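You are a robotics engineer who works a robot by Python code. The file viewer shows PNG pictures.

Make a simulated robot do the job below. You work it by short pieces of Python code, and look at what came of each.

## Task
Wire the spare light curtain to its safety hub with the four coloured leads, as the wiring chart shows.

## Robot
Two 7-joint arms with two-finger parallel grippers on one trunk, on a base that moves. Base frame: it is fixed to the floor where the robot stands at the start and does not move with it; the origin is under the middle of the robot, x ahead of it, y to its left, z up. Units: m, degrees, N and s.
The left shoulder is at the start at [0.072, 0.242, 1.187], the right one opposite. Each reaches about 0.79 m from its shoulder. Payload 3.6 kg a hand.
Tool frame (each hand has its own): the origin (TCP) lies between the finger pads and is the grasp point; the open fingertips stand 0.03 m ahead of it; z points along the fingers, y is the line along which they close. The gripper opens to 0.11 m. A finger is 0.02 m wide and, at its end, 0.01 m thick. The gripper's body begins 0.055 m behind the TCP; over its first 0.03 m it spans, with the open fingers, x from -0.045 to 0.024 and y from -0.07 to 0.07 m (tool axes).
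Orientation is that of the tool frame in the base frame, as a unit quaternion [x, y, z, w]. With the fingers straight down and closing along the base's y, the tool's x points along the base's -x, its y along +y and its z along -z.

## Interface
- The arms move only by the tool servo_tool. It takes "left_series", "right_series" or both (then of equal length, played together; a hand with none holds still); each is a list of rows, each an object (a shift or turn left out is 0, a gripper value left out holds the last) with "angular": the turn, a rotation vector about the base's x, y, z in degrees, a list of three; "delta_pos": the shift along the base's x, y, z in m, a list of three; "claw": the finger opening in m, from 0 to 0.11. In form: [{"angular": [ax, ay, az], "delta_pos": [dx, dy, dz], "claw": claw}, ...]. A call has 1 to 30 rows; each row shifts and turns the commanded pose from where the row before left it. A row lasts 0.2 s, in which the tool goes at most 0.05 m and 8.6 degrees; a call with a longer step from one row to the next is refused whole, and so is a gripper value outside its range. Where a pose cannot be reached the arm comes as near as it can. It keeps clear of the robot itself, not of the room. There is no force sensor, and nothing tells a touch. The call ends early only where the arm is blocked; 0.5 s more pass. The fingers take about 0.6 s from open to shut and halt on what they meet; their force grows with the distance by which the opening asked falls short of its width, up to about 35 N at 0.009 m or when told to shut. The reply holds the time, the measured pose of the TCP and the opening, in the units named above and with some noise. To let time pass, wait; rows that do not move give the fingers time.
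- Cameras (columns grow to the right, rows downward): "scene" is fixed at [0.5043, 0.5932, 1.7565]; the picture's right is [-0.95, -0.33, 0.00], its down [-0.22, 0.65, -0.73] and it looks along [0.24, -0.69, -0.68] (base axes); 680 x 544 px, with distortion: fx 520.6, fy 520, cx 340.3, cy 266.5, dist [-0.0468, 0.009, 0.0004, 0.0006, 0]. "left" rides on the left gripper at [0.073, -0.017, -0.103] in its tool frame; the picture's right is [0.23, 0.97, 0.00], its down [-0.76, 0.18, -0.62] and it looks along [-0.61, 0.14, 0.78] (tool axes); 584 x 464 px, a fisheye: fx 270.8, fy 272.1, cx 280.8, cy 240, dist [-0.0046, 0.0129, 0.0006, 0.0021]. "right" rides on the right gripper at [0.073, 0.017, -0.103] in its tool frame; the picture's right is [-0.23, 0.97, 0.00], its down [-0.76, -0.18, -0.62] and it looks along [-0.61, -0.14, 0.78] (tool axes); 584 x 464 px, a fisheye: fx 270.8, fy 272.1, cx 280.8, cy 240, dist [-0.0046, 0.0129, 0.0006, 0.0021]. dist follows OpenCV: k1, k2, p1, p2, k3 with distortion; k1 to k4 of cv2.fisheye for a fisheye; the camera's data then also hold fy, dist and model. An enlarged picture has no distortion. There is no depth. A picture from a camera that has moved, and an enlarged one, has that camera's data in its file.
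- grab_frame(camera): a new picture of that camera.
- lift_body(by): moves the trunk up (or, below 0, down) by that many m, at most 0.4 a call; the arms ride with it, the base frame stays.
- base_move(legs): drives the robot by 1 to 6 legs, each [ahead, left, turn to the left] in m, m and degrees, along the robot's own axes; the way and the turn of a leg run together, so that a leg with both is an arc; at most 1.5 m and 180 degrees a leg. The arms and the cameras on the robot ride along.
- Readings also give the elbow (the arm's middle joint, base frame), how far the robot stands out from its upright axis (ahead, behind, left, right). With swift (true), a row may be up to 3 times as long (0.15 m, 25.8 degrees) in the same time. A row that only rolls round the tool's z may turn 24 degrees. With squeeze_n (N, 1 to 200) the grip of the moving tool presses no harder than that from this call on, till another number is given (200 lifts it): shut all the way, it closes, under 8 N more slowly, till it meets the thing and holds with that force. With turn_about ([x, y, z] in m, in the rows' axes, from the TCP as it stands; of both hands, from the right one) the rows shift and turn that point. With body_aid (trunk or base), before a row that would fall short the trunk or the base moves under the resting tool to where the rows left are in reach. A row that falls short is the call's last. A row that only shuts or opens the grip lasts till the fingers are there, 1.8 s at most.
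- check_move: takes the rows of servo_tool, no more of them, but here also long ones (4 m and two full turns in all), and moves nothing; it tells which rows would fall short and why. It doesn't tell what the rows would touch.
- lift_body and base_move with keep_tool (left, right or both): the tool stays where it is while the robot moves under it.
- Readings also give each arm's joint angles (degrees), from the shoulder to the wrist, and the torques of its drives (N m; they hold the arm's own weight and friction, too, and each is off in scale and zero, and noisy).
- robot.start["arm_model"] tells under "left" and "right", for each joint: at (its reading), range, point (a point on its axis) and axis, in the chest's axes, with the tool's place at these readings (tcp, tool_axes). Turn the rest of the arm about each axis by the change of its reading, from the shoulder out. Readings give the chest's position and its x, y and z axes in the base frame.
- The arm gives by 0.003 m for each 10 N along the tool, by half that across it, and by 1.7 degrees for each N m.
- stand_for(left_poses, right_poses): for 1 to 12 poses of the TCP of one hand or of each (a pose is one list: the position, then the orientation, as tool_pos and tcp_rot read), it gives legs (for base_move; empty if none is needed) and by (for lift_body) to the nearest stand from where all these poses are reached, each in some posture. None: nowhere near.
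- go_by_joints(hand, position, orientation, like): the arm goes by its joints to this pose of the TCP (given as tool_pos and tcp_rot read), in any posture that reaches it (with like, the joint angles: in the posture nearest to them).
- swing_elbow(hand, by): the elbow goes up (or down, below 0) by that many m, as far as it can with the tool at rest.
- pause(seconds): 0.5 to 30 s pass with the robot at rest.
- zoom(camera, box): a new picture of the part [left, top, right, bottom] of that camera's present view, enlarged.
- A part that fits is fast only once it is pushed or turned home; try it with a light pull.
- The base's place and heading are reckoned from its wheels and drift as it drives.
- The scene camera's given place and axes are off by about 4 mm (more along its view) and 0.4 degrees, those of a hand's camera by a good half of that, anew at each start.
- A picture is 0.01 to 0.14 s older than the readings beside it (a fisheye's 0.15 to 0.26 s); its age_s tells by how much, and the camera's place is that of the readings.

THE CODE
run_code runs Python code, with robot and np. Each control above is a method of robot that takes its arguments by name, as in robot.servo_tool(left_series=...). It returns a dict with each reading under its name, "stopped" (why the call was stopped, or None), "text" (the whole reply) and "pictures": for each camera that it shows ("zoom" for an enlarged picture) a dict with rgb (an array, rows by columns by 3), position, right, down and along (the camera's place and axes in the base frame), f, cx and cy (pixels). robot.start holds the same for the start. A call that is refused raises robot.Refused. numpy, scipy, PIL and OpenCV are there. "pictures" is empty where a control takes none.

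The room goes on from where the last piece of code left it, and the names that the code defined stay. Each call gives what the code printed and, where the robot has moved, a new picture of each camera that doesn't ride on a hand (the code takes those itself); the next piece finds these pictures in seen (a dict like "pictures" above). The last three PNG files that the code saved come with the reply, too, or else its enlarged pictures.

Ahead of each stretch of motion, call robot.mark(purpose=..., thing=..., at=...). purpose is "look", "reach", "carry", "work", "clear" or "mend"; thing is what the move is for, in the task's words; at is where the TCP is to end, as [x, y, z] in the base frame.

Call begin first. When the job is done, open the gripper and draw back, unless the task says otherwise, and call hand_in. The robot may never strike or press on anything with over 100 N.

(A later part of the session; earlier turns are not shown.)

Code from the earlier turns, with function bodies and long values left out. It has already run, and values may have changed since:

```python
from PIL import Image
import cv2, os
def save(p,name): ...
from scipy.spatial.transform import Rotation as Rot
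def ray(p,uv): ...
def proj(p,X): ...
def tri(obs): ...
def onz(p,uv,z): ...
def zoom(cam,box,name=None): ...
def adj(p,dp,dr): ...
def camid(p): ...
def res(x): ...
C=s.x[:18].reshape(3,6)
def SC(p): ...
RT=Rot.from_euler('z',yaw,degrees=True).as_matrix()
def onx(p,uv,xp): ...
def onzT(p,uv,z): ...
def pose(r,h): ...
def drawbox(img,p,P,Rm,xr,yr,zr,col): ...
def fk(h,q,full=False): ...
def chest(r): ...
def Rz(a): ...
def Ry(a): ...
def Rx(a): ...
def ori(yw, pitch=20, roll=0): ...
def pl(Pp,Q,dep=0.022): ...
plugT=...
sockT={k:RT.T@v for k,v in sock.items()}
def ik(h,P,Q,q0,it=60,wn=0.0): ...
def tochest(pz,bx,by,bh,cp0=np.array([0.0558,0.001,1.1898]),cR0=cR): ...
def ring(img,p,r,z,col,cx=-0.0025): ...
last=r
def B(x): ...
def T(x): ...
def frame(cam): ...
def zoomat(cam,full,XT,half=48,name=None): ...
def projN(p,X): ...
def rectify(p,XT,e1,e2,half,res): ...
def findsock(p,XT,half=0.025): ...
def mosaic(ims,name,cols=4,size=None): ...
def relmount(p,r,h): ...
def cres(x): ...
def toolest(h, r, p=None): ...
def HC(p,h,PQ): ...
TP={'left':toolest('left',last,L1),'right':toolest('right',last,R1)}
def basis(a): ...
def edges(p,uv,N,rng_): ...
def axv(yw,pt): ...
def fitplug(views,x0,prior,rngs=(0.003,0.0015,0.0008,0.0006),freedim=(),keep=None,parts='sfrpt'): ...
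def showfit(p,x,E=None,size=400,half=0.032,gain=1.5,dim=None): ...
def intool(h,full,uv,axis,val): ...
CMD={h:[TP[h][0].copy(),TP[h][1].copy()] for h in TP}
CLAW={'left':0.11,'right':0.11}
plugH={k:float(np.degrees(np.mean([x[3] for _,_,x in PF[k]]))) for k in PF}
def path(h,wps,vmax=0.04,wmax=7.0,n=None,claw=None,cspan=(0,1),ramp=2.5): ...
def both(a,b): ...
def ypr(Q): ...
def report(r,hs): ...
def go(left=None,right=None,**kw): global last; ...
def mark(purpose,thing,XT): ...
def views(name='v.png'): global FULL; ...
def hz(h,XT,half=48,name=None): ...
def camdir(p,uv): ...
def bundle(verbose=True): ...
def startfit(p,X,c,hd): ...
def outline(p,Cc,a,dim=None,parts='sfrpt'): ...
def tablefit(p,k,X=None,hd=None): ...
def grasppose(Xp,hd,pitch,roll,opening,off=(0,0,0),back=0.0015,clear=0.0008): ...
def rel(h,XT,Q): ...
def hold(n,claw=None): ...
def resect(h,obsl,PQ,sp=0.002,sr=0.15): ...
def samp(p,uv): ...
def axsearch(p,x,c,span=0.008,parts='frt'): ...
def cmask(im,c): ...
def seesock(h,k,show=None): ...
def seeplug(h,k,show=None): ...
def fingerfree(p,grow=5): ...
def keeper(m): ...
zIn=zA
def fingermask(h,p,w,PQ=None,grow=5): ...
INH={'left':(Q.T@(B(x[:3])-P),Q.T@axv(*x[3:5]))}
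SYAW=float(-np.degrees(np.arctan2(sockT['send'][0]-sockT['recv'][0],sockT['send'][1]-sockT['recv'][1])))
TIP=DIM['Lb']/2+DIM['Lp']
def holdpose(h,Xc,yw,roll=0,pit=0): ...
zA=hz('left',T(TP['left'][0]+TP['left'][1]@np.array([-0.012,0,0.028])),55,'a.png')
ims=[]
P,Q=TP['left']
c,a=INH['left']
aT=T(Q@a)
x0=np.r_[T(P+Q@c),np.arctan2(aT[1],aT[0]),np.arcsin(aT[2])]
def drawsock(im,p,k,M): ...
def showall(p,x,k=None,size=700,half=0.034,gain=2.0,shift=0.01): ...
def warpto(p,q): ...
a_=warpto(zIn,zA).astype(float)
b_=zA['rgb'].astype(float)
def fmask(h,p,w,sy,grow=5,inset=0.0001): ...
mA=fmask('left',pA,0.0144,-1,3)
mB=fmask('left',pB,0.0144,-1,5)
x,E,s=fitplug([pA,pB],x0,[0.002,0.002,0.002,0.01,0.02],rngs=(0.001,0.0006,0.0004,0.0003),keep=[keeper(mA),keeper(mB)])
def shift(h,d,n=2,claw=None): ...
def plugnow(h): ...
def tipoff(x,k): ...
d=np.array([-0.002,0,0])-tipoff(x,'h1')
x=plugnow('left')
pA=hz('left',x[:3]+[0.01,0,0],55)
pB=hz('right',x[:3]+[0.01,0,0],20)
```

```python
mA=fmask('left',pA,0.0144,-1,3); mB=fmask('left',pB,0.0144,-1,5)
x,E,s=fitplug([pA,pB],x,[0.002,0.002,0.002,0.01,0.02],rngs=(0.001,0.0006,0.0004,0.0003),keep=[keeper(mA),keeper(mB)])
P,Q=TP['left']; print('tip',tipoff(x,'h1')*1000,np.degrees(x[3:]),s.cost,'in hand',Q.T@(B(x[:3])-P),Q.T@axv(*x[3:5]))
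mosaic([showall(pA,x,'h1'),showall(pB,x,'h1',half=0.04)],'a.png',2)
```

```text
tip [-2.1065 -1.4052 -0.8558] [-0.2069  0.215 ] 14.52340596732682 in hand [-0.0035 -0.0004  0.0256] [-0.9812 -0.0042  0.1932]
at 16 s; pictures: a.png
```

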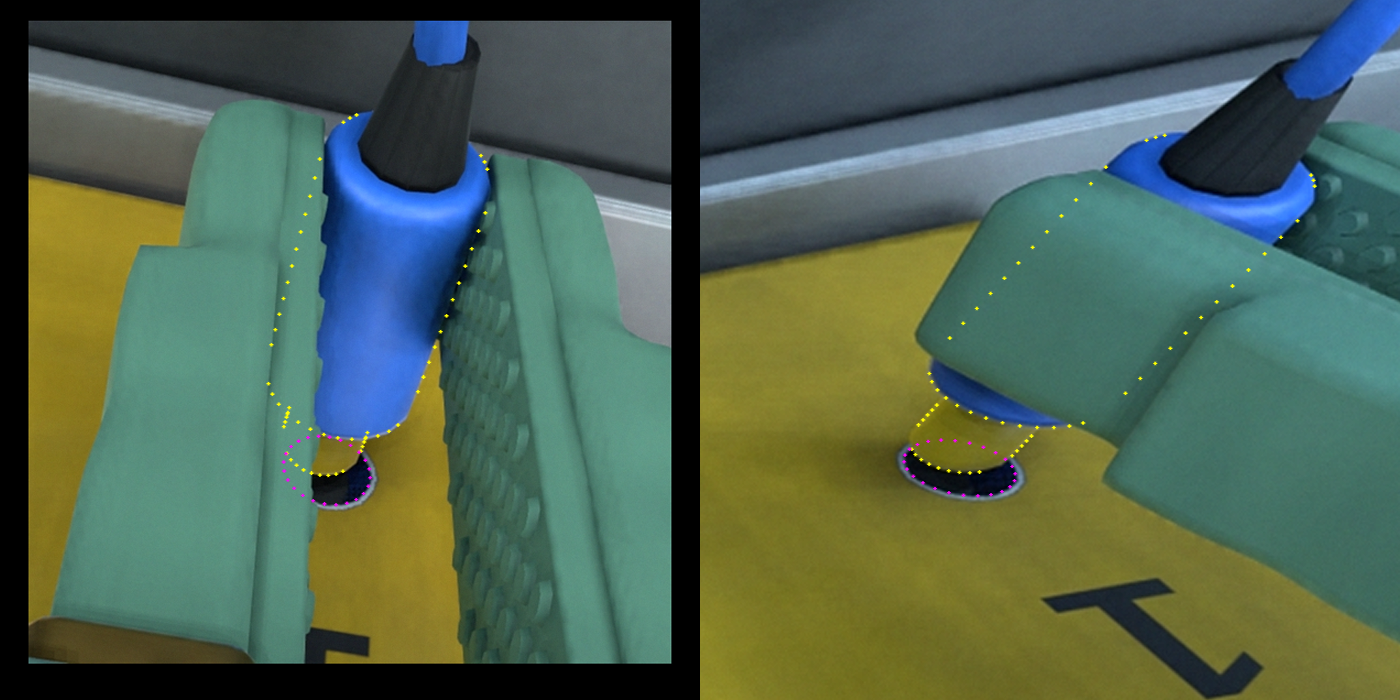

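```python
INH['left']=((INH['left'][0]+2*Q.T@(B(x[:3])-P))/3,Q.T@axv(*x[3:5]))
mark('work','blue lead, plug into hub 1',T(P)+[0.0128,0.0014,0.0007])
rows=shift('left',[0.0005,0.0014,0.0007],1)+shift('left',[0.001,0,0],1)+shift('left',[0.0128,0,0],5)
r=go(rows)
def locate(h,ks):
    ol=sum([seesock(h,k) for k in ks],[]); TP[h]=resect(h,ol,TP[h])
views(None); locate('left',('h4','h3','h2','lamp','send')); locate('right',('recv','horn','h4','h3','h2'))
x=plugnow('left'); print('tip',tipoff(x,'h1')*1000,np.degrees(x[3:]))
pA=hz('left',x[:3]+[0.01,0,0],55); pB=hz('right',x[:3]+[0.01,0,0],20)
mosaic([showall(pA,x,'h1'),showall(pB,x,'h1',half=0.04)],'a.png',2)
```

```text
left tcp [0.8843 0.2055 0.8963] err mm [-6.7 -1.3  1. ] rot err [-0.03  1.06  0.02] yaw,pitch,roll [ 0.   10.54  0.01] w 0.0143
   q [97.2, 13.8, -109.3, 68.8, -114.8, 77.2, -144.1] tau [21.9, 1.21, 8.08, -4.64, -2.12, -1.96, -0.1] elbow [0.6667 0.4104 1.172 ]
t 18.0 stopped None chest [0.3577, -0.0184, 1.1903]
resect left [-0.16 -0.66  0.82] [-0.06 -0.    0.08] cost 0.4 5
resect right [ 0.31 -1.    1.25] [-0.08 -0.03  0.03] cost 0.6 5
tip [ 6.5207 -0.026   0.2934] [-0.203  -0.5369]
at 18 s; pictures: scene, a.png
```

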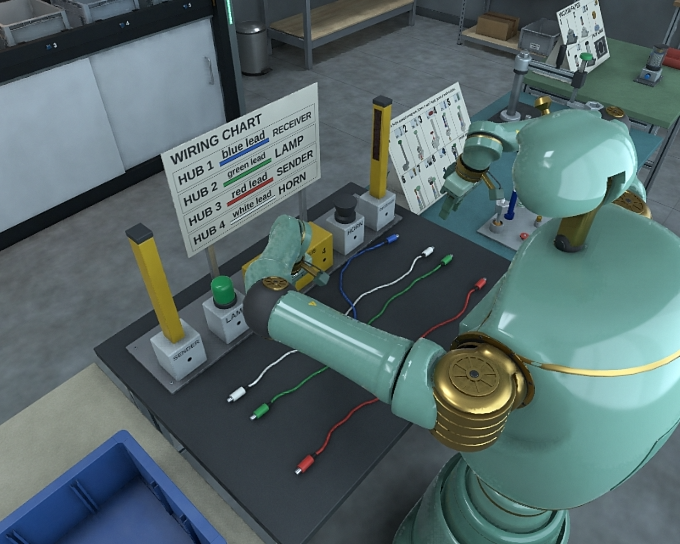

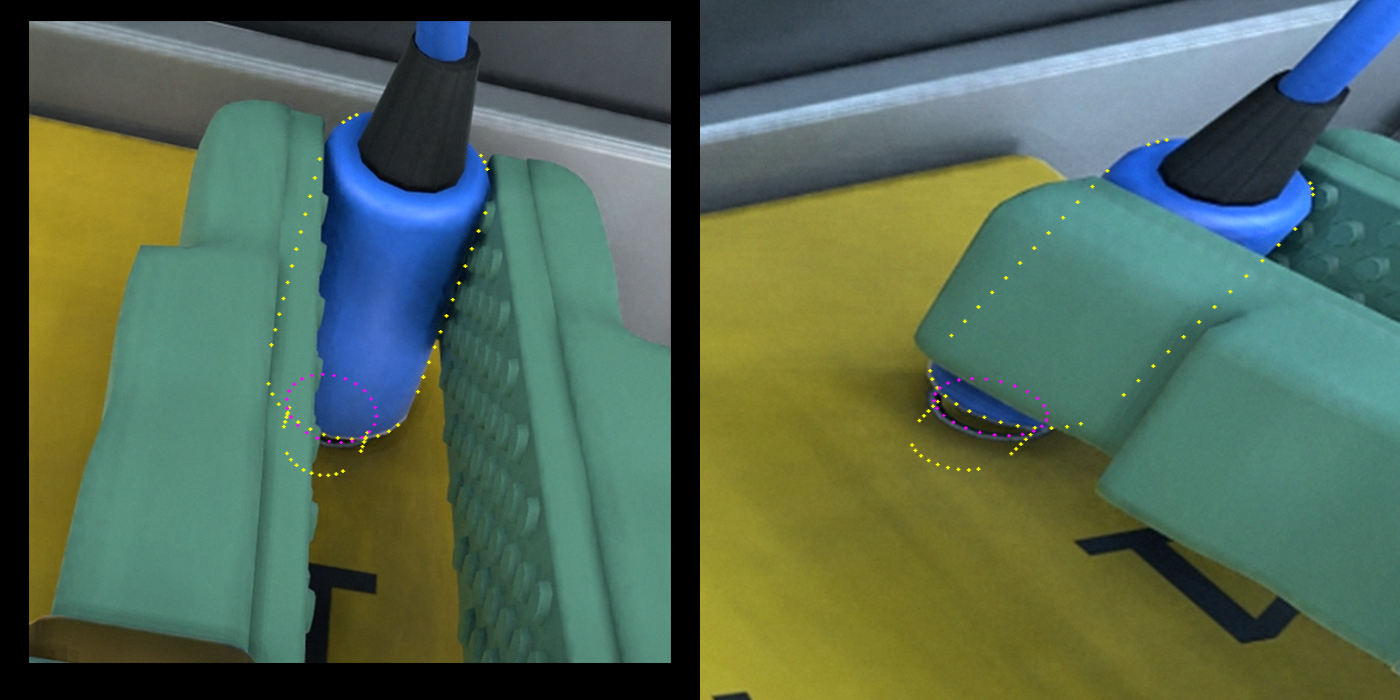

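```python
def force(h,r,tau0):
    cp,cR_=chest(r); p,Rm,pts_,axs=fk(h,r[h+'_joint angles'],True); c=p+Rm@INH[h][0]
    J=np.cross(axs,c-pts_); dt=np.array(r[h+'_joint torques'])-np.array(tau0)
    W=np.array([0.25,0.25,0.4,0.6,2,2,2]); F=np.linalg.lstsq(J*W[:,None],dt*W,rcond=None)[0]
    return np.round(T(cR_@F),1)
tau0=[18.73,-0.94,7.18,-0.58,-0.14,-0.15,-0.08]
print(force('left',last,tau0))
```

```text
[12.6  0.3 -0.9]
at 18 s; pictures: none, as the robot has not moved
```

```python
rows=shift('left',[0.0065,0,0],3)
for row in rows: row['angular']=[float(a) for a in B([0,-0.2,0])]
c_=TP['left'][1]@INH['left'][0]
for row in rows: row['delta_pos']=[float(a) for a in np.array(row['delta_pos'])-np.cross(np.radians(row['angular']),c_)]
r=go(rows); print(force('left',last,tau0))
views(None); locate('left',('h4','h3','h2','lamp','send')); locate('right',('recv','horn','h4','h3','h2'))
x=plugnow('left'); print('tip',tipoff(x,'h1')*1000,np.degrees(x[3:]))
pA=hz('left',x[:3]+[0.01,0,0],55); pB=hz('right',x[:3]+[0.01,0,0],20)
mosaic([showall(pA,x,'h1'),showall(pB,x,'h1',half=0.04)],'a.png',2)
```

```text
left tcp [0.889  0.2062 0.8966] err mm [-8.2 -0.7  1.4] rot err [-0.22  1.39  0.11] yaw,pitch,roll [ 0.1  10.81 -0.18] w 0.0143
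   q [97.0, 13.1, -109.3, 67.2, -114.5, 77.0, -145.0] tau [24.48, 1.88, 8.36, -6.01, -3.26, -3.13, -0.09] elbow [0.6663 0.4073 1.1721]
t 18.8 stopped None chest [0.3566, -0.0165, 1.1893]
[19.9 -0.4 -1.2]
resect left [ 0.08 -0.44  0.16] [-0.06 -0.   -0.09] cost 0.4 5
resect right [ 0.72 -0.92  0.65] [-0.04 -0.02 -0.02] cost 0.3 5
tip [11.0405 -0.0911  0.2145] [-0.2437 -0.314 ]
at 19 s; pictures: scene, a.png
```

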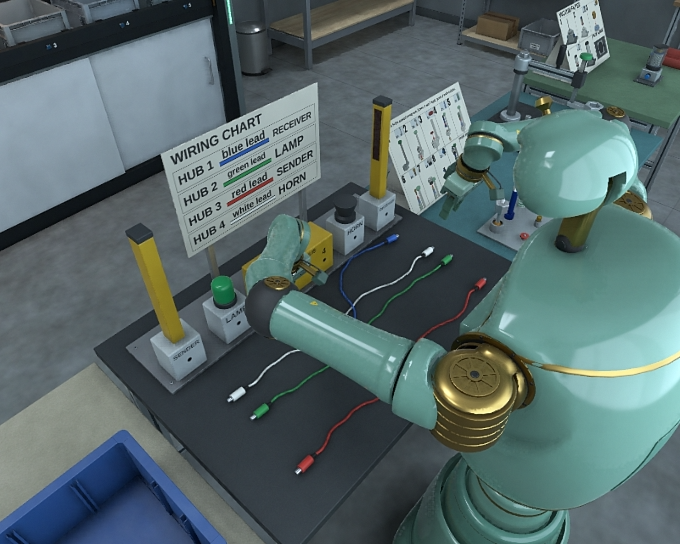

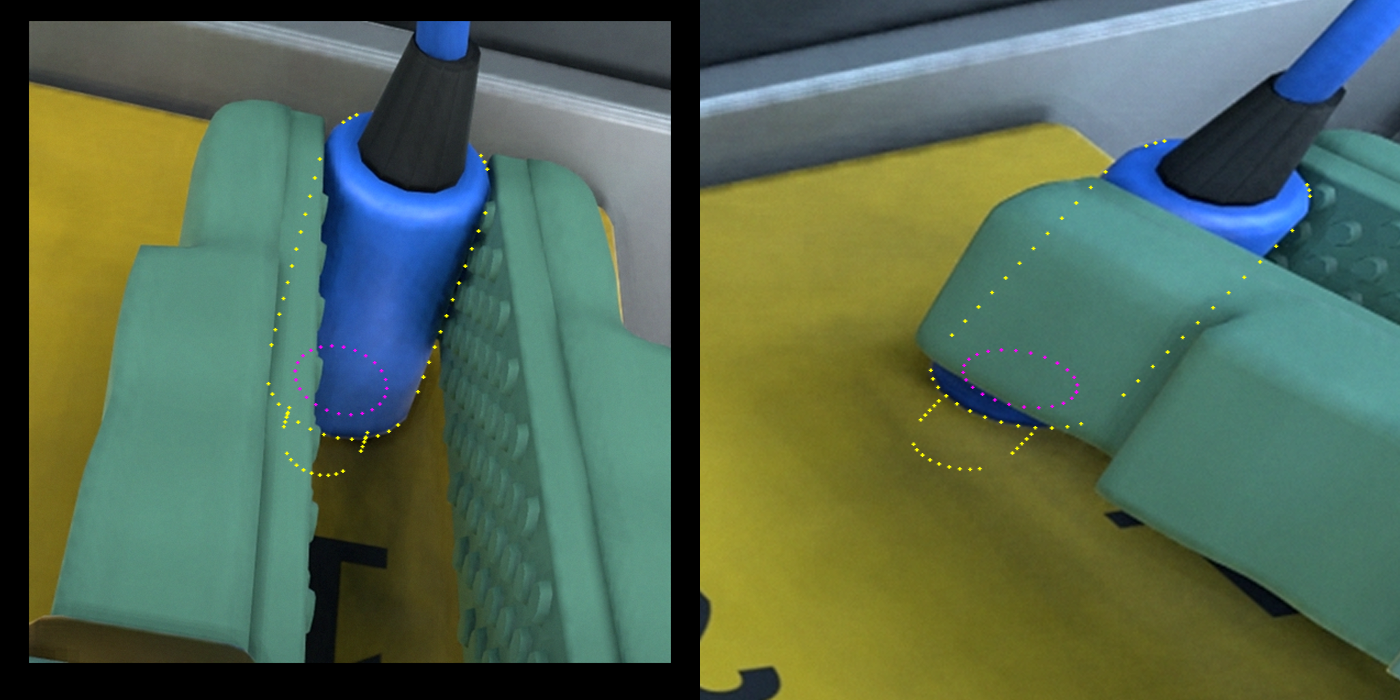

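```python
def shiftrot(h,d,pitch,n):
    rows=shift(h,d,n); c_=TP[h][1]@INH[h][0]; tot=sum(np.linalg.norm(r_['delta_pos']) for r_ in rows)
    for row in rows:
        an=B([0,-pitch,0])*np.linalg.norm(row['delta_pos'])/tot
        row['angular']=[float(a) for a in an]; row['delta_pos']=[float(a) for a in np.array(row['delta_pos'])-np.cross(np.radians(an),c_)]
    return rows
mark('work','blue lead, light pull at hub 1',T(TP['left'][0]))
r=go(shiftrot('left',[-0.0100,0,0],-0.6,4)); print(force('left',last,tau0))
views(None); locate('left',('h4','h3','h2','lamp','send'))
x=plugnow('left'); print('tip',tipoff(x,'h1')*1000,np.degrees(x[3:]))
pA=hz('left',x[:3]+[0.01,0,0],55)
mosaic([showall(pA,x,'h1')],'a.png',1)
```

```text
left tcp [0.8887 0.2063 0.8963] err mm [ 1.2 -0.6  1. ] rot err [0.06 0.02 0.01] yaw,pitch,roll [-0.01 11.58  0.1 ] w 0.0143
   q [97.4, 14.0, -109.5, 69.5, -115.7, 76.4, -143.1] tau [17.81, -0.65, 7.1, -0.44, 0.17, 0.34, -0.12] elbow [0.6665 0.4117 1.1716]
t 19.8 stopped None chest [0.3594, -0.0187, 1.1914]
[-2.5  1.2  0.5]
resect left [ 0.85 -0.36  1.05] [-0.03 -0.    0.02] cost 0.3 5
tip [11.0052 -0.0502  0.3258] [-0.3253  0.4506]
at 20 s; pictures: scene, a.png
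```

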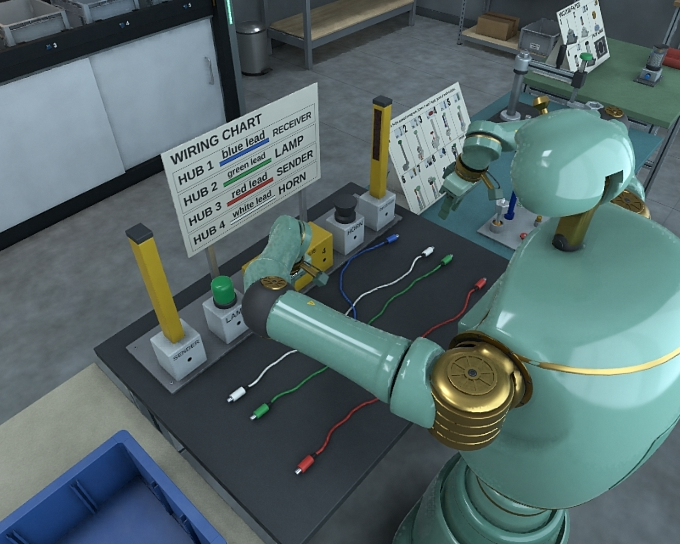

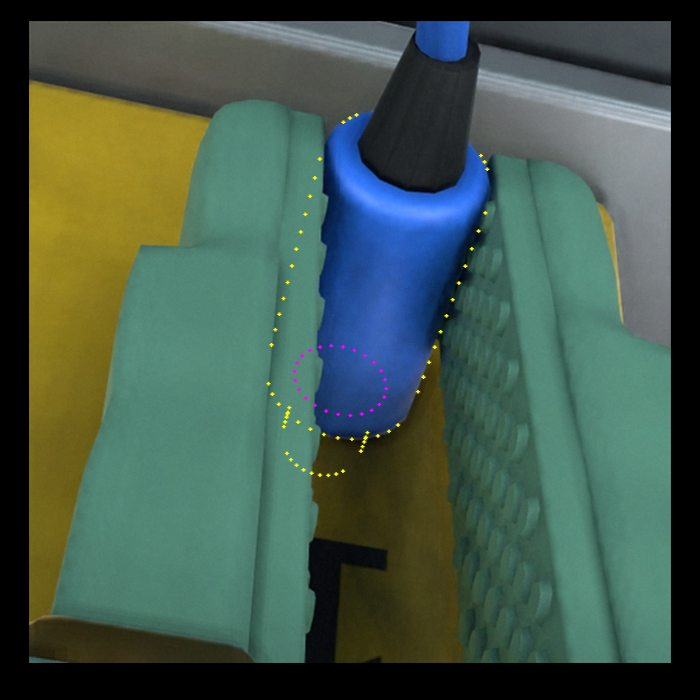

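```python
locate('right',('recv','horn','h4','h3','h2'))
ZP=0.831
def replug(h,k,X=None,half=55,show=None,hd=None):
    X=plugT[k] if X is None else np.array(X); p=hz(h,X,half); x,s=tablefit(p,k,X,hd)
    if show is not None: show.append(showfit(p,x,size=400))
    Xz=onzT(p,projN(p,B(x[:3])),ZP); print(k,'fit',x[:3],'on table',Xz,'moved',np.round((Xz-plugT[k])*1000,1),'heading',np.degrees(x[3]).round(1),'cost',round(s.cost,1))
    return Xz,float(np.degrees(x[3])),x
ims=[]
bR=replug('right','bR',show=ims); wR=replug('right','wR',show=ims); wL=replug('left','wL',show=ims); mosaic(ims,'a.png',3)
zoom('scene',[300,190,460,330],'b.png'); views()
```

```text
resect right [-0.07 -0.68  1.09] [-0.01 -0.02  0.01] cost 0.3 5
bR fit [ 0.8651 -0.1742  0.8302] on table [ 0.8643 -0.1742  0.831 ] moved [-0.6 -6.2  0. ] heading -102.8 cost 4.8
wR fit [ 0.757  -0.1957  0.8324] on table [ 0.7577 -0.1959  0.831 ] moved [-0.   0.1  0. ] heading -93.5 cost 1.8
wL fit [0.7967 0.4326 0.8312] on table [0.7967 0.433  0.831 ] moved [-0.1  0.8  0. ] heading 86.2 cost 3.7
at 20 s; pictures: a.png, b.png, v.png
```

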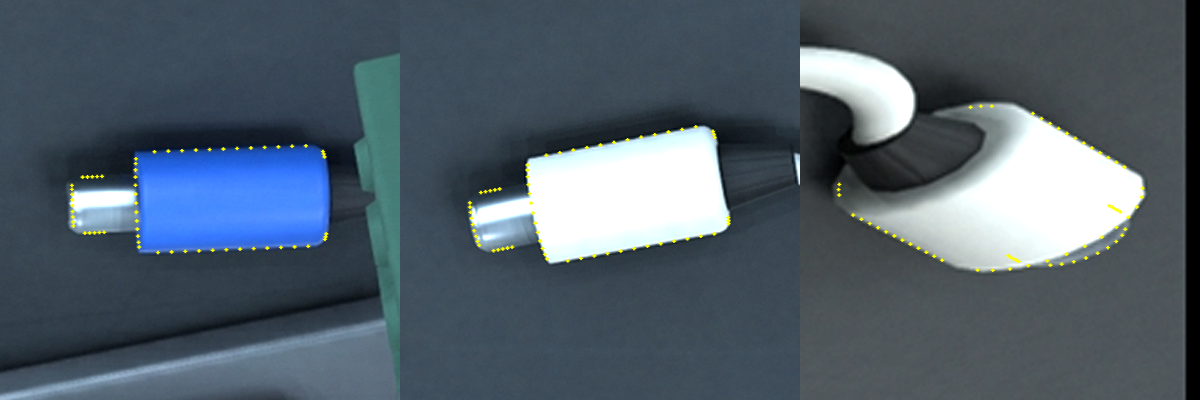

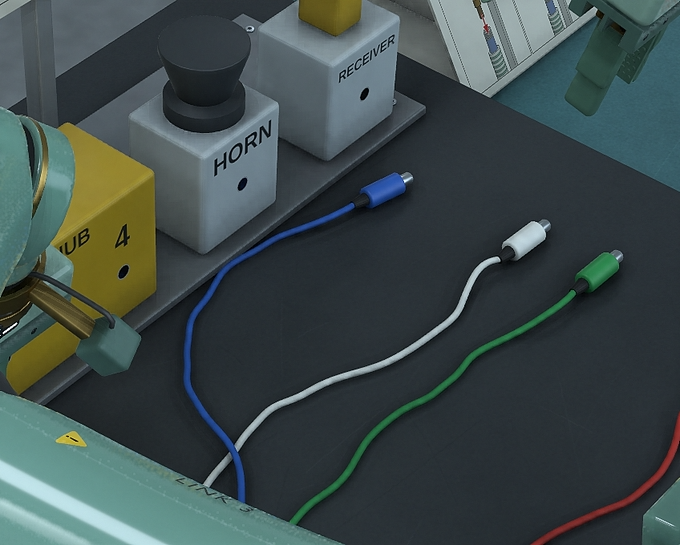

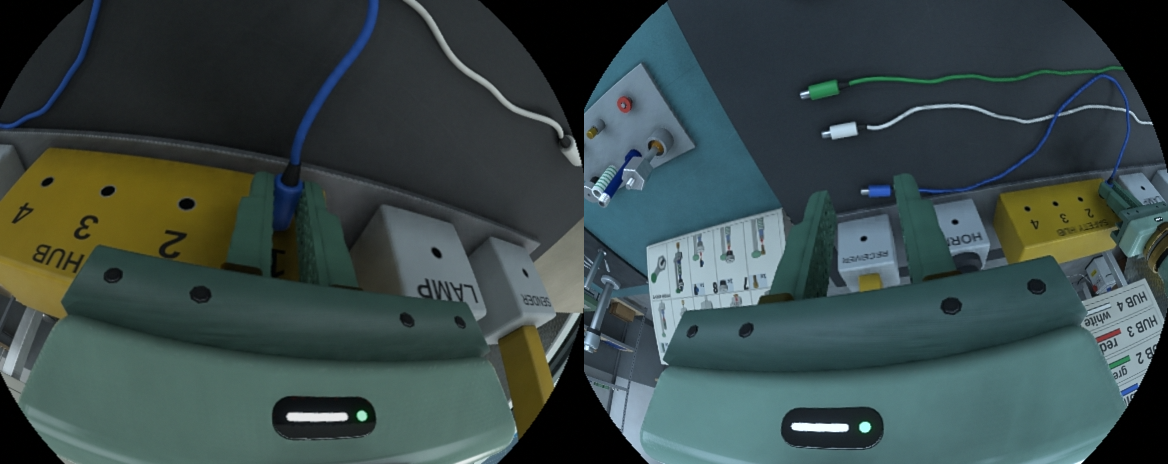

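```python
plugT['bR'],plugH['bR']=bR[0],bR[1]
def boxpts(xr,yr,zr,step=0.006):
    g=[np.linspace(a,b,max(2,int(abs(b-a)/step)+1)) for a,b in (xr,yr,zr)]
    G_=np.stack(np.meshgrid(*g,indexing='ij'),-1); m=np.zeros(G_.shape[:3],bool); m[[0,-1]]=True;m[:,[0,-1]]=True;m[:,:,[0,-1]]=True
    return G_[m]
def gripmodel(h,w):
    sy=-1 if h=='left' else 1; an=np.linspace(0,2*np.pi,30)
    parts={'rail':boxpts((-0.024,0.024),(-0.059,0.059),(-0.11,-0.055)),'box':boxpts((-0.046,-0.024),(-0.035,0.035),(-0.11,-0.058)),
     'wrist':np.array([[0.046*np.cos(a),0.046*np.sin(a),z] for a in an for z in np.arange(-0.11,-0.25,-0.015)]),
     'cam':boxpts((0.058,0.098),(sy*0.018-0.02,sy*0.018+0.02),(-0.128,-0.088)),
     'fing':np.vstack([boxpts((-0.01,0.01),(s_*w/2,s_*(w/2+0.01)),(0.005,0.03),0.004) for s_ in (-1,1)]+[boxpts((-0.012,0.012),(s_*w/2,s_*(w/2+0.016)),(-0.055,0.008),0.005) for s_ in (-1,1)])}
    return parts
FX=0.9118
OB={}
for k in ('recv','horn','lamp','send'): OB[k]=((FX,FX+0.08),(sockT[k][1]-0.04,sockT[k][1]+0.04),(0.82,0.922))
OB['hub']=((FX,FX+0.09),(0.009,0.240),(0.82,0.940))
for k in ('recv','send'): OB['col'+k]=((FX+0.018,FX+0.056),(sockT[k][1]-0.015,sockT[k][1]+0.015),(0.92,1.20))
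OB['horntop']=((FX+0.008,FX+0.072),(sockT['horn'][1]-0.032,sockT['horn'][1]+0.032),(0.92,0.972))
OB['lamptop']=((FX+0.010,FX+0.07),(sockT['lamp'][1]-0.028,sockT['lamp'][1]+0.028),(0.92,0.99))
OB['plate']=((0.899,1.06),(-0.28,0.53),(0.82,0.832)); OB['chart']=((1.0,1.12),(-0.09,0.35),(0.97,1.28))
def plugged(k): OB['plug'+k]=((FX-0.044,FX),(sockT[k][1]-0.008,sockT[k][1]+0.008),(0.865,0.881))
def clearance(h,XT,Q,w,skip=()):
    out=[]
    for n,pts_ in gripmodel(h,w).items():
        W=np.array(XT)+pts_@(RT.T@Q).T
        for k,b in OB.items():
            if k in skip: continue
            b=np.array(b); dd=np.maximum(b[:,0]-W,W-b[:,1]); d=np.where((dd>0).any(1),np.linalg.norm(np.maximum(dd,0),axis=1),dd.max(1))
            out.append((round(float(d.min())*1000,1),n,k))
    return sorted(out)[:3]
def pathclear(h,rows,skip=()):
    P,Q=CMD[h][0]+(TP[h][0]-CMD[h][0]),CMD[h][1].copy(); w=max(CLAW[h],0.0144); best=[]
    for i,row in enumerate(rows):
        for half in (0,1):
            P=P+np.array(row.get('delta_pos',[0,0,0]))/2; Q=Rot.from_rotvec(np.radians(row.get('angular',[0,0,0]))/2).as_matrix()@Q; w=max(row.get('claw',w),0.0144)
            best.append(clearance(h,T(P),Q,w,skip)[0]+(i,))
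    return sorted(best)[:3]
for hd,pt,ro,of in [(-102.8,15,3,0.008),(-102.8,15,6,0.006),(-97,15,3,0.008),(-97,15,5,0.006),(-95,15,4,0.008),(-93,15,4,0.007),(-97,12,5,0.008)]:
    w=0.016+2*(of+0.003)+0.02*abs(np.sin(np.radians(hd+102.8)))
    G,Qg,dep=grasppose(plugT['bR'],hd,pt,ro,w,off=(-of,0,0),back=0); print(hd,pt,ro,of,round(w,4),round(dep,4),clearance('right',G,Qg,w))
c0=np.array([-0.002,0,0.026])
for k in ('recv','horn'):
  for pt in (15,20):
    Q=ori(0,pt); print(k,pt,clearance('right',sockT[k]-[0.015,0,0]-T(Q@c0),Q,0.03))
```

```text
-102.8 15 3 0.008 0.038 0.0268 [(-3.6, 'cam', 'horn'), (-1.0, 'rail', 'recv'), (3.0, 'cam', 'horntop')]
-102.8 15 6 0.006 0.034 0.0281 [(-0.7, 'cam', 'horn'), (1.2, 'rail', 'recv'), (5.9, 'cam', 'horntop')]
-97 15 3 0.008 0.04 0.0268 [(0.1, 'rail', 'recv'), (7.2, 'cam', 'horn'), (11.6, 'fing', 'plate')]
-97 15 5 0.006 0.036 0.0277 [(1.2, 'rail', 'recv'), (8.2, 'cam', 'horn'), (11.5, 'fing', 'plate')]
-95 15 4 0.008 0.0407 0.0274 [(2.1, 'rail', 'recv'), (11.4, 'fing', 'plate'), (12.9, 'cam', 'horn')]
-93 15 4 0.007 0.0394 0.0274 [(1.4, 'rail', 'recv'), (11.3, 'fing', 'plate'), (12.8, 'rail', 'horn')]
-97 12 5 0.008 0.04 0.0274 [(3.1, 'rail', 'recv'), (11.5, 'fing', 'plate'), (12.2, 'cam', 'horn')]
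recv 15 [(6.9, 'fing', 'recv'), (12.9, 'box', 'colrecv'), (26.7, 'wrist', 'colrecv')]
recv 20 [(6.8, 'fing', 'recv'), (21.1, 'box', 'colrecv'), (35.5, 'fing', 'plate')]
horn 15 [(2.7, 'box', 'horntop'), (6.7, 'fing', 'horn'), (23.1, 'rail', 'horntop')]
horn 20 [(6.5, 'fing', 'horn'), (10.8, 'box', 'horntop'), (28.2, 'fing', 'horntop')]
at 20 s; pictures: none, as the robot has not moved
```

```python
plugged('h1'); plugT['wL'],plugH['wL']=wL[0],wL[1]
def release(h,thing,up=(-0.012,0,0.04),w=0.030):
    tgt=T(CMD[h][0])+np.array(up); mark('clear',thing,tgt)
    rows=hold(1,w)+path(h,[(tgt,CMD[h][1])],vmax=0.02,ramp=1.5)
    return go(**{h:rows})
release('left','blue lead, plug in hub 1'); views(None)
GR,QR,dep=grasppose(plugT['bR'],-95,15,4,0.046,off=(-0.011,0,0),back=0.001,clear=0.0005); print(dep,clearance('right',GR,QR,0.046))
GL,QL,dep=grasppose(plugT['wL'],plugH['wL'],20,0,0.032); print(dep,clearance('left',GL,QL,0.032))
HR=GR+[0,0,0.04]; HL=GL+[0,0,0.04]
rl,rr=both(dict(wps=[(np.array([0.83,0.28,0.97]),ori(28,15)),rel('left',HL,QL)],claw=0.034,cspan=(0.3,0.35)),dict(wps=[(np.array([0.79,-0.168,0.975]),ori(-62,15,2)),rel('right',HR,QR)],claw=0.046,cspan=(0.2,0.5)))
print(len(rl),pathclear('left',rl),pathclear('right',rr)); print(robot.check_move(left_series=rl,right_series=rr)['text'])
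```

```text
left tcp [0.8737 0.2053 0.9361] err mm [-1.8 -1.6  0.8] rot err [0.05 0.03 0.14] yaw,pitch,roll [ 0.13 11.57  0.09] w 0.0304
   q [102.5, 16.6, -109.1, 76.5, -115.1, 80.1, -141.2] tau [17.66, -1.09, 7.45, -1.01, -0.04, -0.14, -0.13] elbow [0.6655 0.4276 1.2009]
t 21.5 stopped None chest [0.3583, -0.0183, 1.189]
0.027284947850992676 [(5.2, 'rail', 'recv'), (11.7, 'fing', 'plate'), (13.9, 'rail', 'horn')]
0.025977622380835473 [(56.6, 'rail', 'send'), (60.4, 'rail', 'lamp'), (71.1, 'rail', 'lamptop')]
16 [(22.7, 'fing', 'hub', 0), (23.6, 'fing', 'hub', 0), (26.4, 'fing', 'hub', 1)] [(20.4, 'fing', 'recv', 15), (21.9, 'fing', 'recv', 15), (22.8, 'rail', 'horntop', 14)]
every row is in reach
at 22 s; pictures: scene
```

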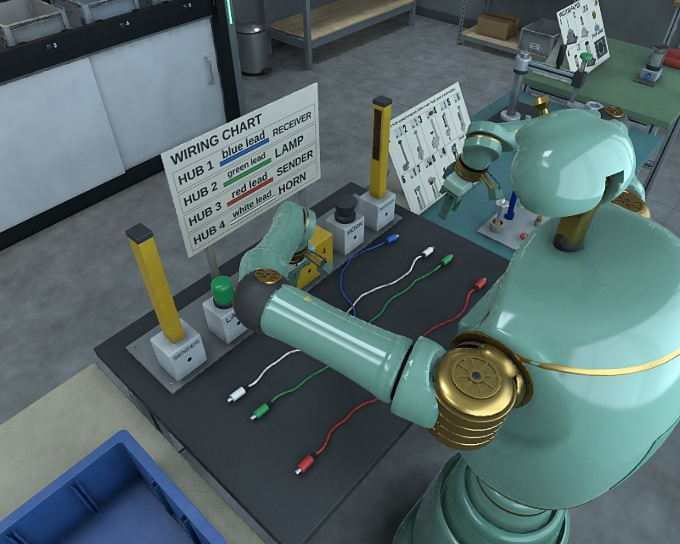

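```python
def tidy(h,rows):
    cl=[(i,r_['claw']) for i,r_ in enumerate(rows) if 'claw' in r_]
    if not cl: return rows
    fin=cl[-1][1]; cur=CLAW[h]
    for i,c in cl:
        if (abs(c-fin)<1e-9 and abs(c-cur)>1e-9) or (abs(c-cur)>=0.004 and abs(c-fin)>=0.004): cur=c
        else: del rows[i]['claw']
    return rows
for row in rl: row.pop('claw',None)
rr=tidy('right',rr); print([r_.get('claw') for r_ in rr])
mark('reach','blue lead, plug for the receiver',HR)
r=go(rl,rr); views()
ims=[]
ol=seesock('right','recv',ims)+seeplug('right','wR',ims)+seeplug('right','gR',ims); TP['right']=resect('right',ol,TP['right'])
bR=replug('right','bR',show=ims); mosaic(ims,'a.png',4)
```

```text
[None, None, None, None, 0.0385, None, None, 0.046, None, None, None, None, None, None, None, None]
left tcp [0.7952 0.4222 0.8944] err mm [-2.1 -0.5  0.6] rot err [ 0.04 -0.26  0.08] yaw,pitch,roll [86.28 20.05 -0.23] w 0.0304
   q [101.1, 41.7, -114.9, 95.2, -133.6, 99.2, -67.5] tau [15.73, -1.29, 7.22, 0.12, -0.22, 0.06, -0.14] elbow [0.6056 0.554  1.188 ]
right tcp [ 0.851  -0.1668  0.8947] err mm [-1.8 -0.2 -1.7] rot err [ 0.1   0.13 -0.03] yaw,pitch,roll [-95.04  15.22   3.87] w 0.0463
   q [88.3, 37.7, -94.1, 80.1, -142.9, 106.4, -73.1] tau [14.69, 0.77, 5.43, 0.27, -0.23, 0.05, 0.04] elbow [ 0.6175 -0.2862  1.1399]
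t 25.2 stopped None chest [0.3587, -0.0184, 1.1886]
resect right [-1.86 -2.26  1.76] [-0.02  0.06  0.06] cost 1.7 3
bR fit [ 0.8643 -0.1744  0.8312] on table [ 0.8643 -0.1746  0.831 ] moved [ 0.1 -0.4  0. ] heading -103.3 cost 2.6
at 25 s; pictures: scene, v.png, a.png
```

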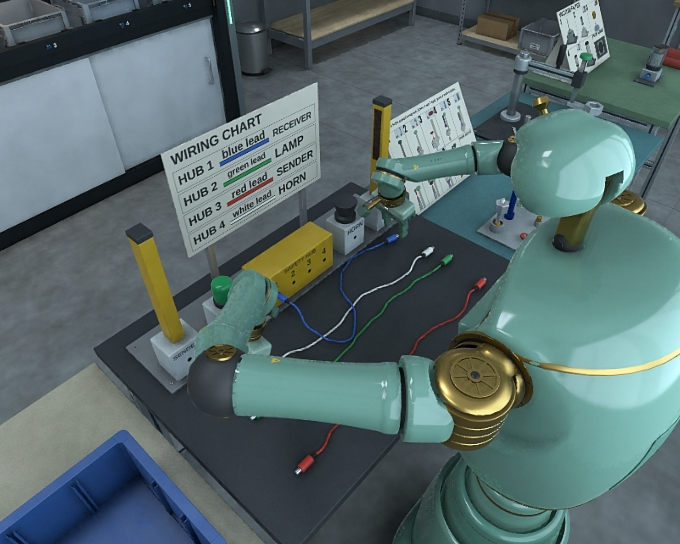

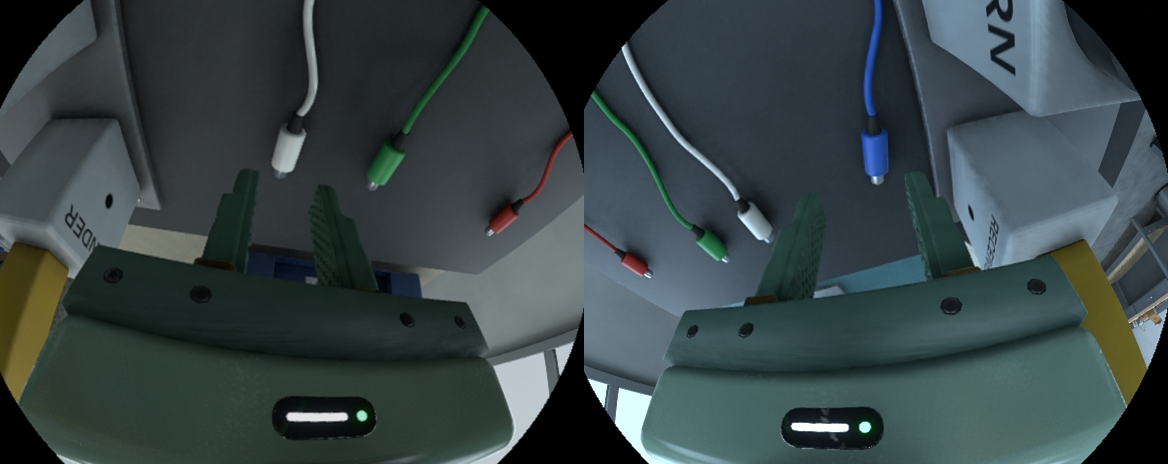

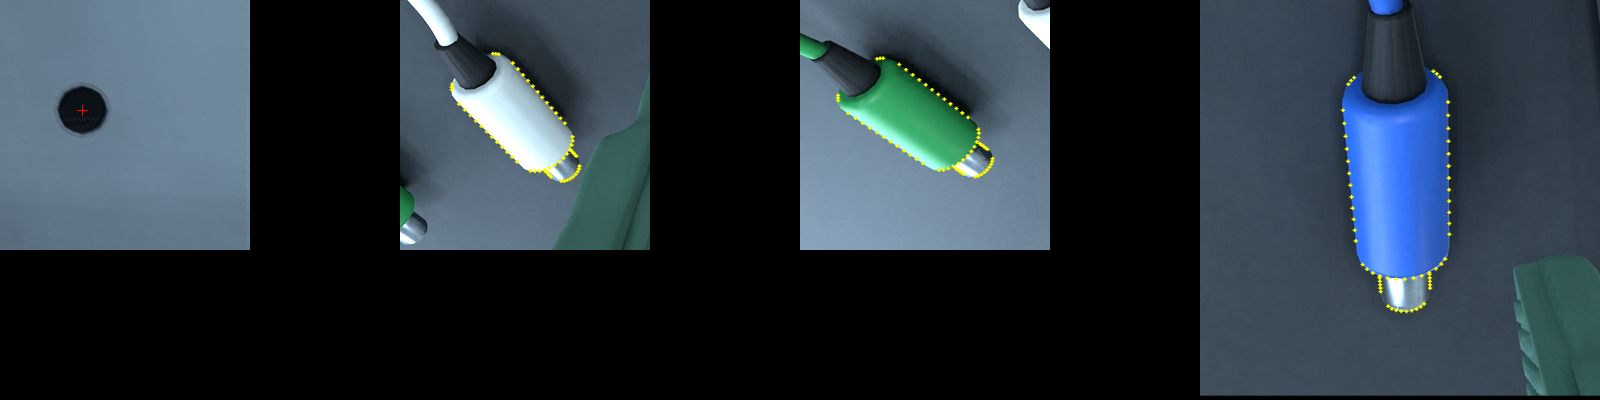

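```python
plugT['bR'],plugH['bR']=bR[0],bR[1]
GR,QR,dep=grasppose(plugT['bR'],-95,15,4,0.046,off=(-0.011,0,0),back=0.001,clear=0.0003)
rr=path('right',[rel('right',GR,QR)],vmax=0.015); print(pathclear('right',rr), T(TP['right'][0]),GR)
mark('reach','blue lead, plug for the receiver',GR)
r=go(None,rr); views()
ims=[]
ol=seesock('right','recv',ims)+seeplug('right','bR',ims)+seeplug('right','gR',ims); TP['right']=resect('right',ol,TP['right'])
bR=replug('right','bR',show=ims); mosaic(ims,'a.png',4)
P,Q=TP['right']; print(T(P)-GR,'in tool',Q.T@(B(bR[2][:3])-P))
```

```text
[(5.1, 'rail', 'recv', 5), (5.1, 'rail', 'recv', 5), (5.2, 'rail', 'recv', 4)] [ 0.8499 -0.1682  0.8969] [ 0.8522 -0.1664  0.8571]
right tcp [ 0.8537 -0.1641  0.8579] err mm [-1.5  0.7  1.3] rot err [-0.23  0.22 -0.1 ] yaw,pitch,roll [-95.02  15.28   3.96] w 0.0463
   q [83.9, 35.5, -93.9, 76.0, -143.5, 101.5, -71.4] tau [14.46, 0.38, 5.34, 0.03, -0.2, -0.06, -0.01] elbow [ 0.619  -0.2779  1.1175]
t 26.8 stopped None chest [0.3586, -0.0183, 1.1886]
socket recv not clear None
resect right [-2.42 -1.82  1.75] [-0.   -0.02 -0.03] cost 1.5 2
bR fit [ 0.8645 -0.1734  0.8322] on table [ 0.8644 -0.1746  0.831 ] moved [ 0. -0.  0.] heading -103.0 cost 4.6
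[-0.0007  0.0004  0.0026] in tool [0.0015 0.0117 0.0289]
at 27 s; pictures: scene, v.png, a.png
```

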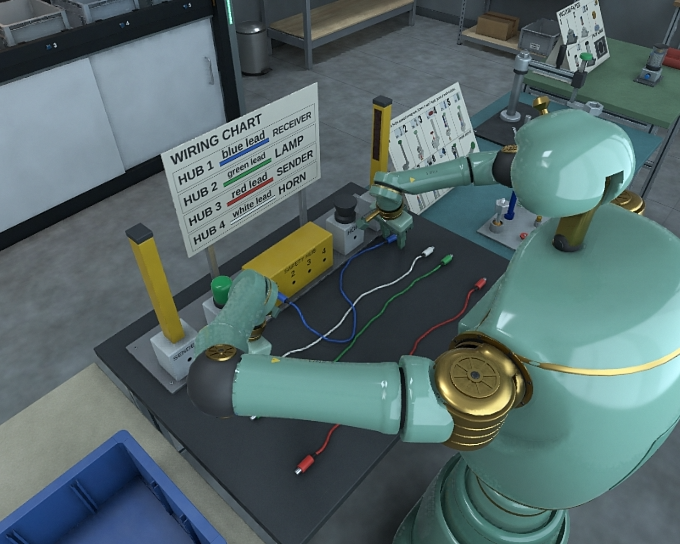

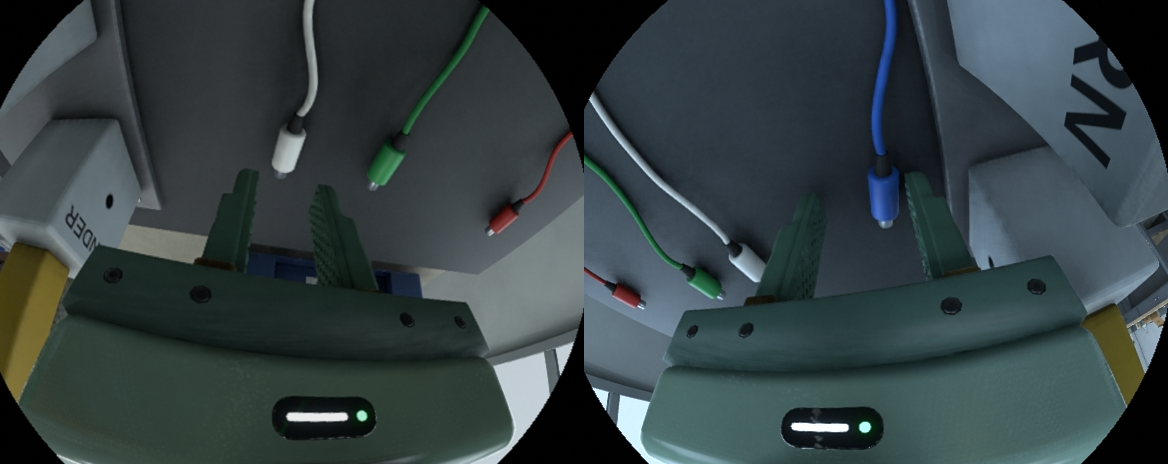

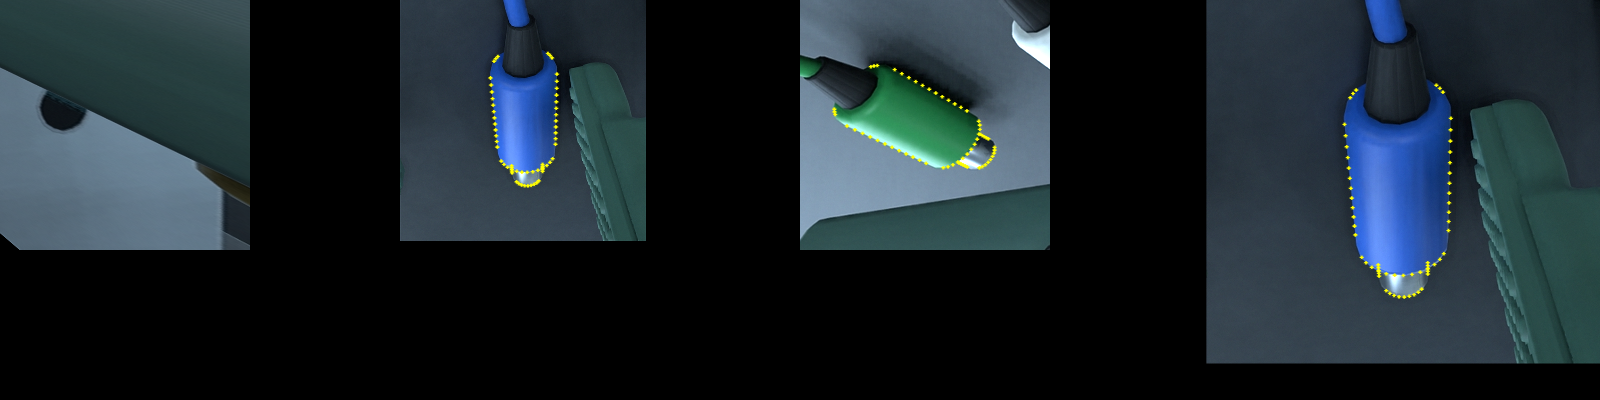

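```python
rows=[{'delta_pos':[0,0,-0.0019],'claw':0.040},{'delta_pos':[0,0,0],'claw':0.033},{'delta_pos':[0,0,0],'claw':0.026},{'delta_pos':[0,0,0],'claw':0.019},{'delta_pos':[0,0,0],'claw':0.0}]
r=go(None,rows); views()
def handzoom(h,name=None): 
    P,Q=TP[h]; return hz(h,T(P+Q@np.array([-0.010,0,0.028])),55,name)
def inhand(h,c,p,start=None,zprior=None,pitchsd=0.01,w=0.0144):
    P,Q=TP[h]; yw=np.radians(ypr(Q)[0]); sy=-1 if h=='left' else 1
    x0=np.r_[T(P+Q@np.array(start if start is not None else [-0.001,0,0.026])),yw,0]
    m=fmask(h,p,w,sy,3); a=axv(*x0[3:5]); best=[]
    sc=p['f']/((B(x0[:3])-p['position'])@p['along'])*0.0004; kp=keeper(m)
    for s_ in np.arange(-0.007,0.007,0.0002):
        uv,N,tg=outline(p,B(x0[:3])+a*s_,a,parts='fr'); ok=np.array([kp(t,q) for t,q in zip(tg,uv)])
        d=np.linalg.norm(samp(p,uv-N*sc)-samp(p,uv+N*sc),axis=1); best.append((np.sqrt(d[ok]).mean(),s_))
    x0[:3]+=T(a)*max(best)[1]
    lat=np.abs(T(Q[:,1])); sd=[0.0005 if lat[i]>0.7 else 0.003 for i in range(2)]+[zprior or 0.002]
    x,E,s=fitplug([p],x0,sd+[0.006,pitchsd],rngs=(0.001,0.0006,0.0004,0.0003),keep=[kp],parts='sfrt')
    ci,ai=Q.T@(B(x[:3])-P),Q.T@axv(*x[3:5]); print('in hand',ci,ai,'z',x[2].round(4),'cost',round(s.cost,1),E[0][2].sum())
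    return x,(ci,ai)
pA=handzoom('right'); zInR=pA
x,ih=inhand('right','b',pA); Image.fromarray(showall(pA,x)).save('a.png')
```

```text
right tcp [ 0.8538 -0.1636  0.8552] err mm [-1.4  1.2  0.5] rot err [-0.   -0.08 -0.11] yaw,pitch,roll [-95.06  15.03   4.24] w 0.0146
   q [83.6, 35.7, -93.7, 75.9, -143.3, 100.9, -71.3] tau [14.5, 0.4, 5.41, 0.04, -0.19, -0.02, 0.0] elbow [ 0.6204 -0.2773  1.1139]
t 28.0 stopped None chest [0.3586, -0.0183, 1.1886]
in hand [-0.0097  0.001   0.0276] [-0.9636  0.0109  0.267 ] z 0.832 cost 11.9 20
at 28 s; pictures: scene, v.png, a.png
```

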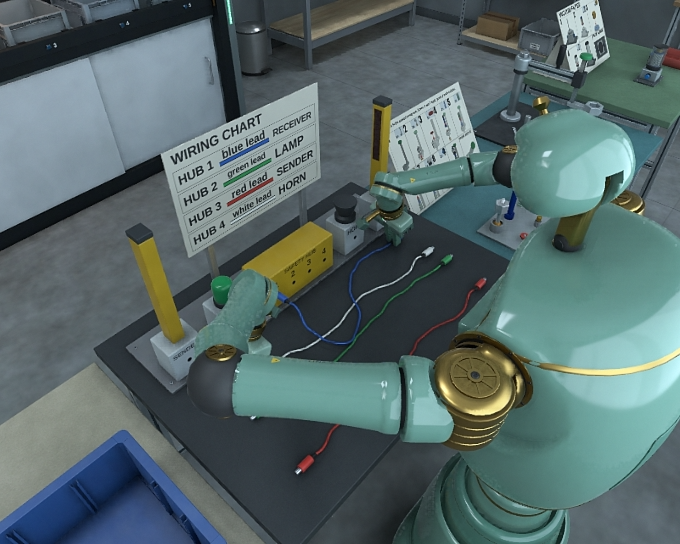

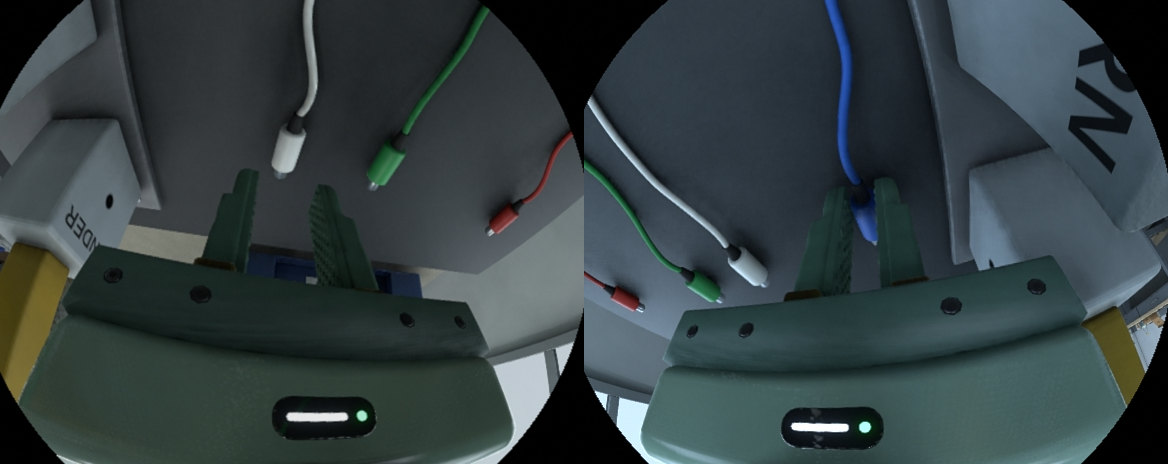

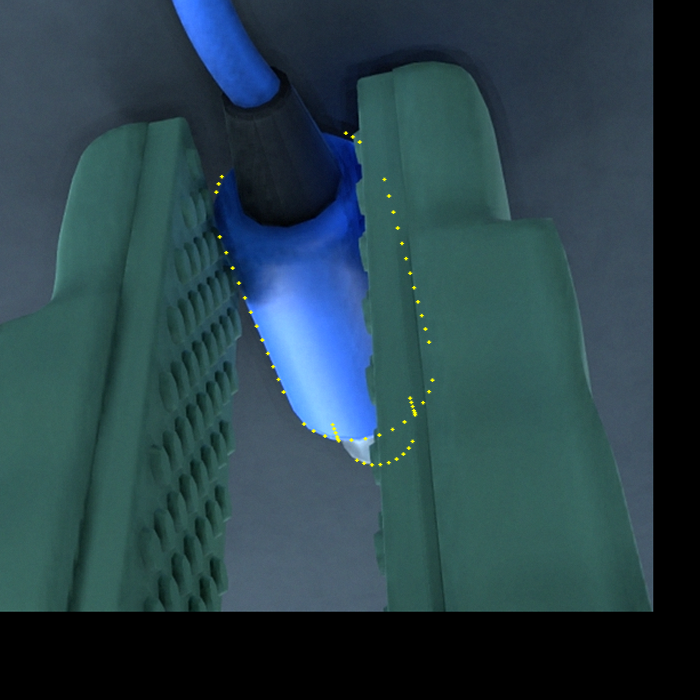

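```python
INH['right']=(np.array([-0.0092,0.0005,0.027]),np.array([-0.9659,0,0.2588]))
Xc=sockT['recv']+np.array([-TIP-0.012,0.004,0])
w1=holdpose('right',[0.846,-0.186,0.868],-84,3); w2=holdpose('right',[0.845,-0.196,0.884],-35); w3=holdpose('right',Xc,SYAW)
rr=path('right',[rel('right',*w1),rel('right',*w2),rel('right',*w3)],vmax=0.02,wmax=7.5); print(len(rr),w3[0],pathclear('right',rr),robot.check_move(right_series=rr)['text'])
```

```text
16 [ 0.8575 -0.2067  0.8967] [(3.2, 'rail', 'recv', 0), (3.7, 'rail', 'recv', 0), (7.0, 'rail', 'recv', 1)] every row is in reach
at 28 s; pictures: scene
```

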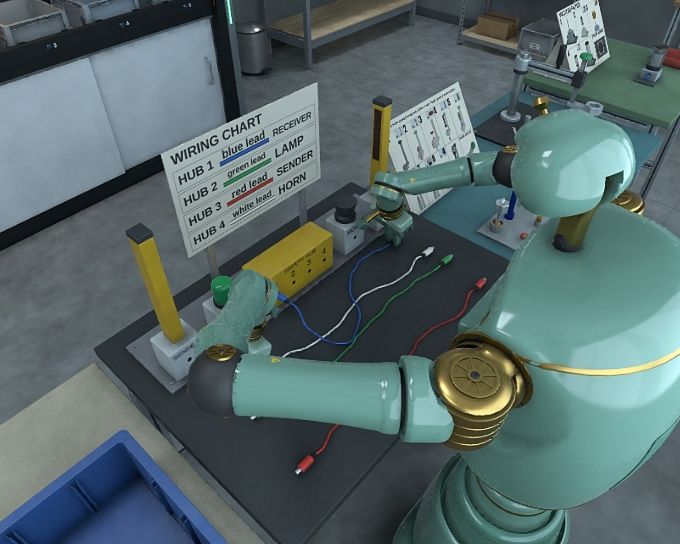

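```python
mark('carry','blue lead, plug to the receiver',w3[0])
r=go(None,rr); views()
ims=[]; ol=sum([seesock('right',k,ims) for k in ('horn','h4','h3','h2','recv')],[]); mosaic(ims,'c.png',5)
TP['right']=resect('right',ol,TP['right'])
SFULL=frame('scene'); SCC=[C[0,:3].copy(),C[0,3:].copy()]
def sz(XT,half=40):
    u,v=proj(adj(SFULL,*SCC),B(XT)); return adj(zoom('scene',[u-half*1.25,v-half,u+half*1.25,v+half]),*SCC)
x=plugnow('right'); print('tip',tipoff(x,'recv')*1000,np.degrees(x[3:]))
pA=handzoom('right'); pS=sz(sockT['recv'])
mosaic([showall(pA,x,'recv',gain=1.5),showall(pS,x,'recv',half=0.05,gain=1.5)],'a.png',2)
```

```text
right tcp [ 0.8583 -0.2069  0.8949] err mm [ 0.5  0.4 -0.5] rot err [-0.13 -0.13  0.07] yaw,pitch,roll [ 0.12 15.15 -0.14] w 0.0146
   q [92.2, 52.5, -100.8, 88.7, -124.5, 73.6, -159.7] tau [13.57, 0.38, 5.9, -0.2, -0.21, -0.11, 0.05] elbow [ 0.5686 -0.3502  1.1601]
t 31.6 stopped None chest [0.3586, -0.0184, 1.1886]
socket h3 not clear None
socket h2 not clear None
socket recv not clear 8.398658867838842
resect right [-0.47 -0.22  1.21] [ 0.09 -0.   -0.01] cost 0.5 2
tip [-11.3887   4.2676  -0.5588] [0.0783 0.1999]
at 32 s; pictures: scene, v.png, c.png, a.png
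```

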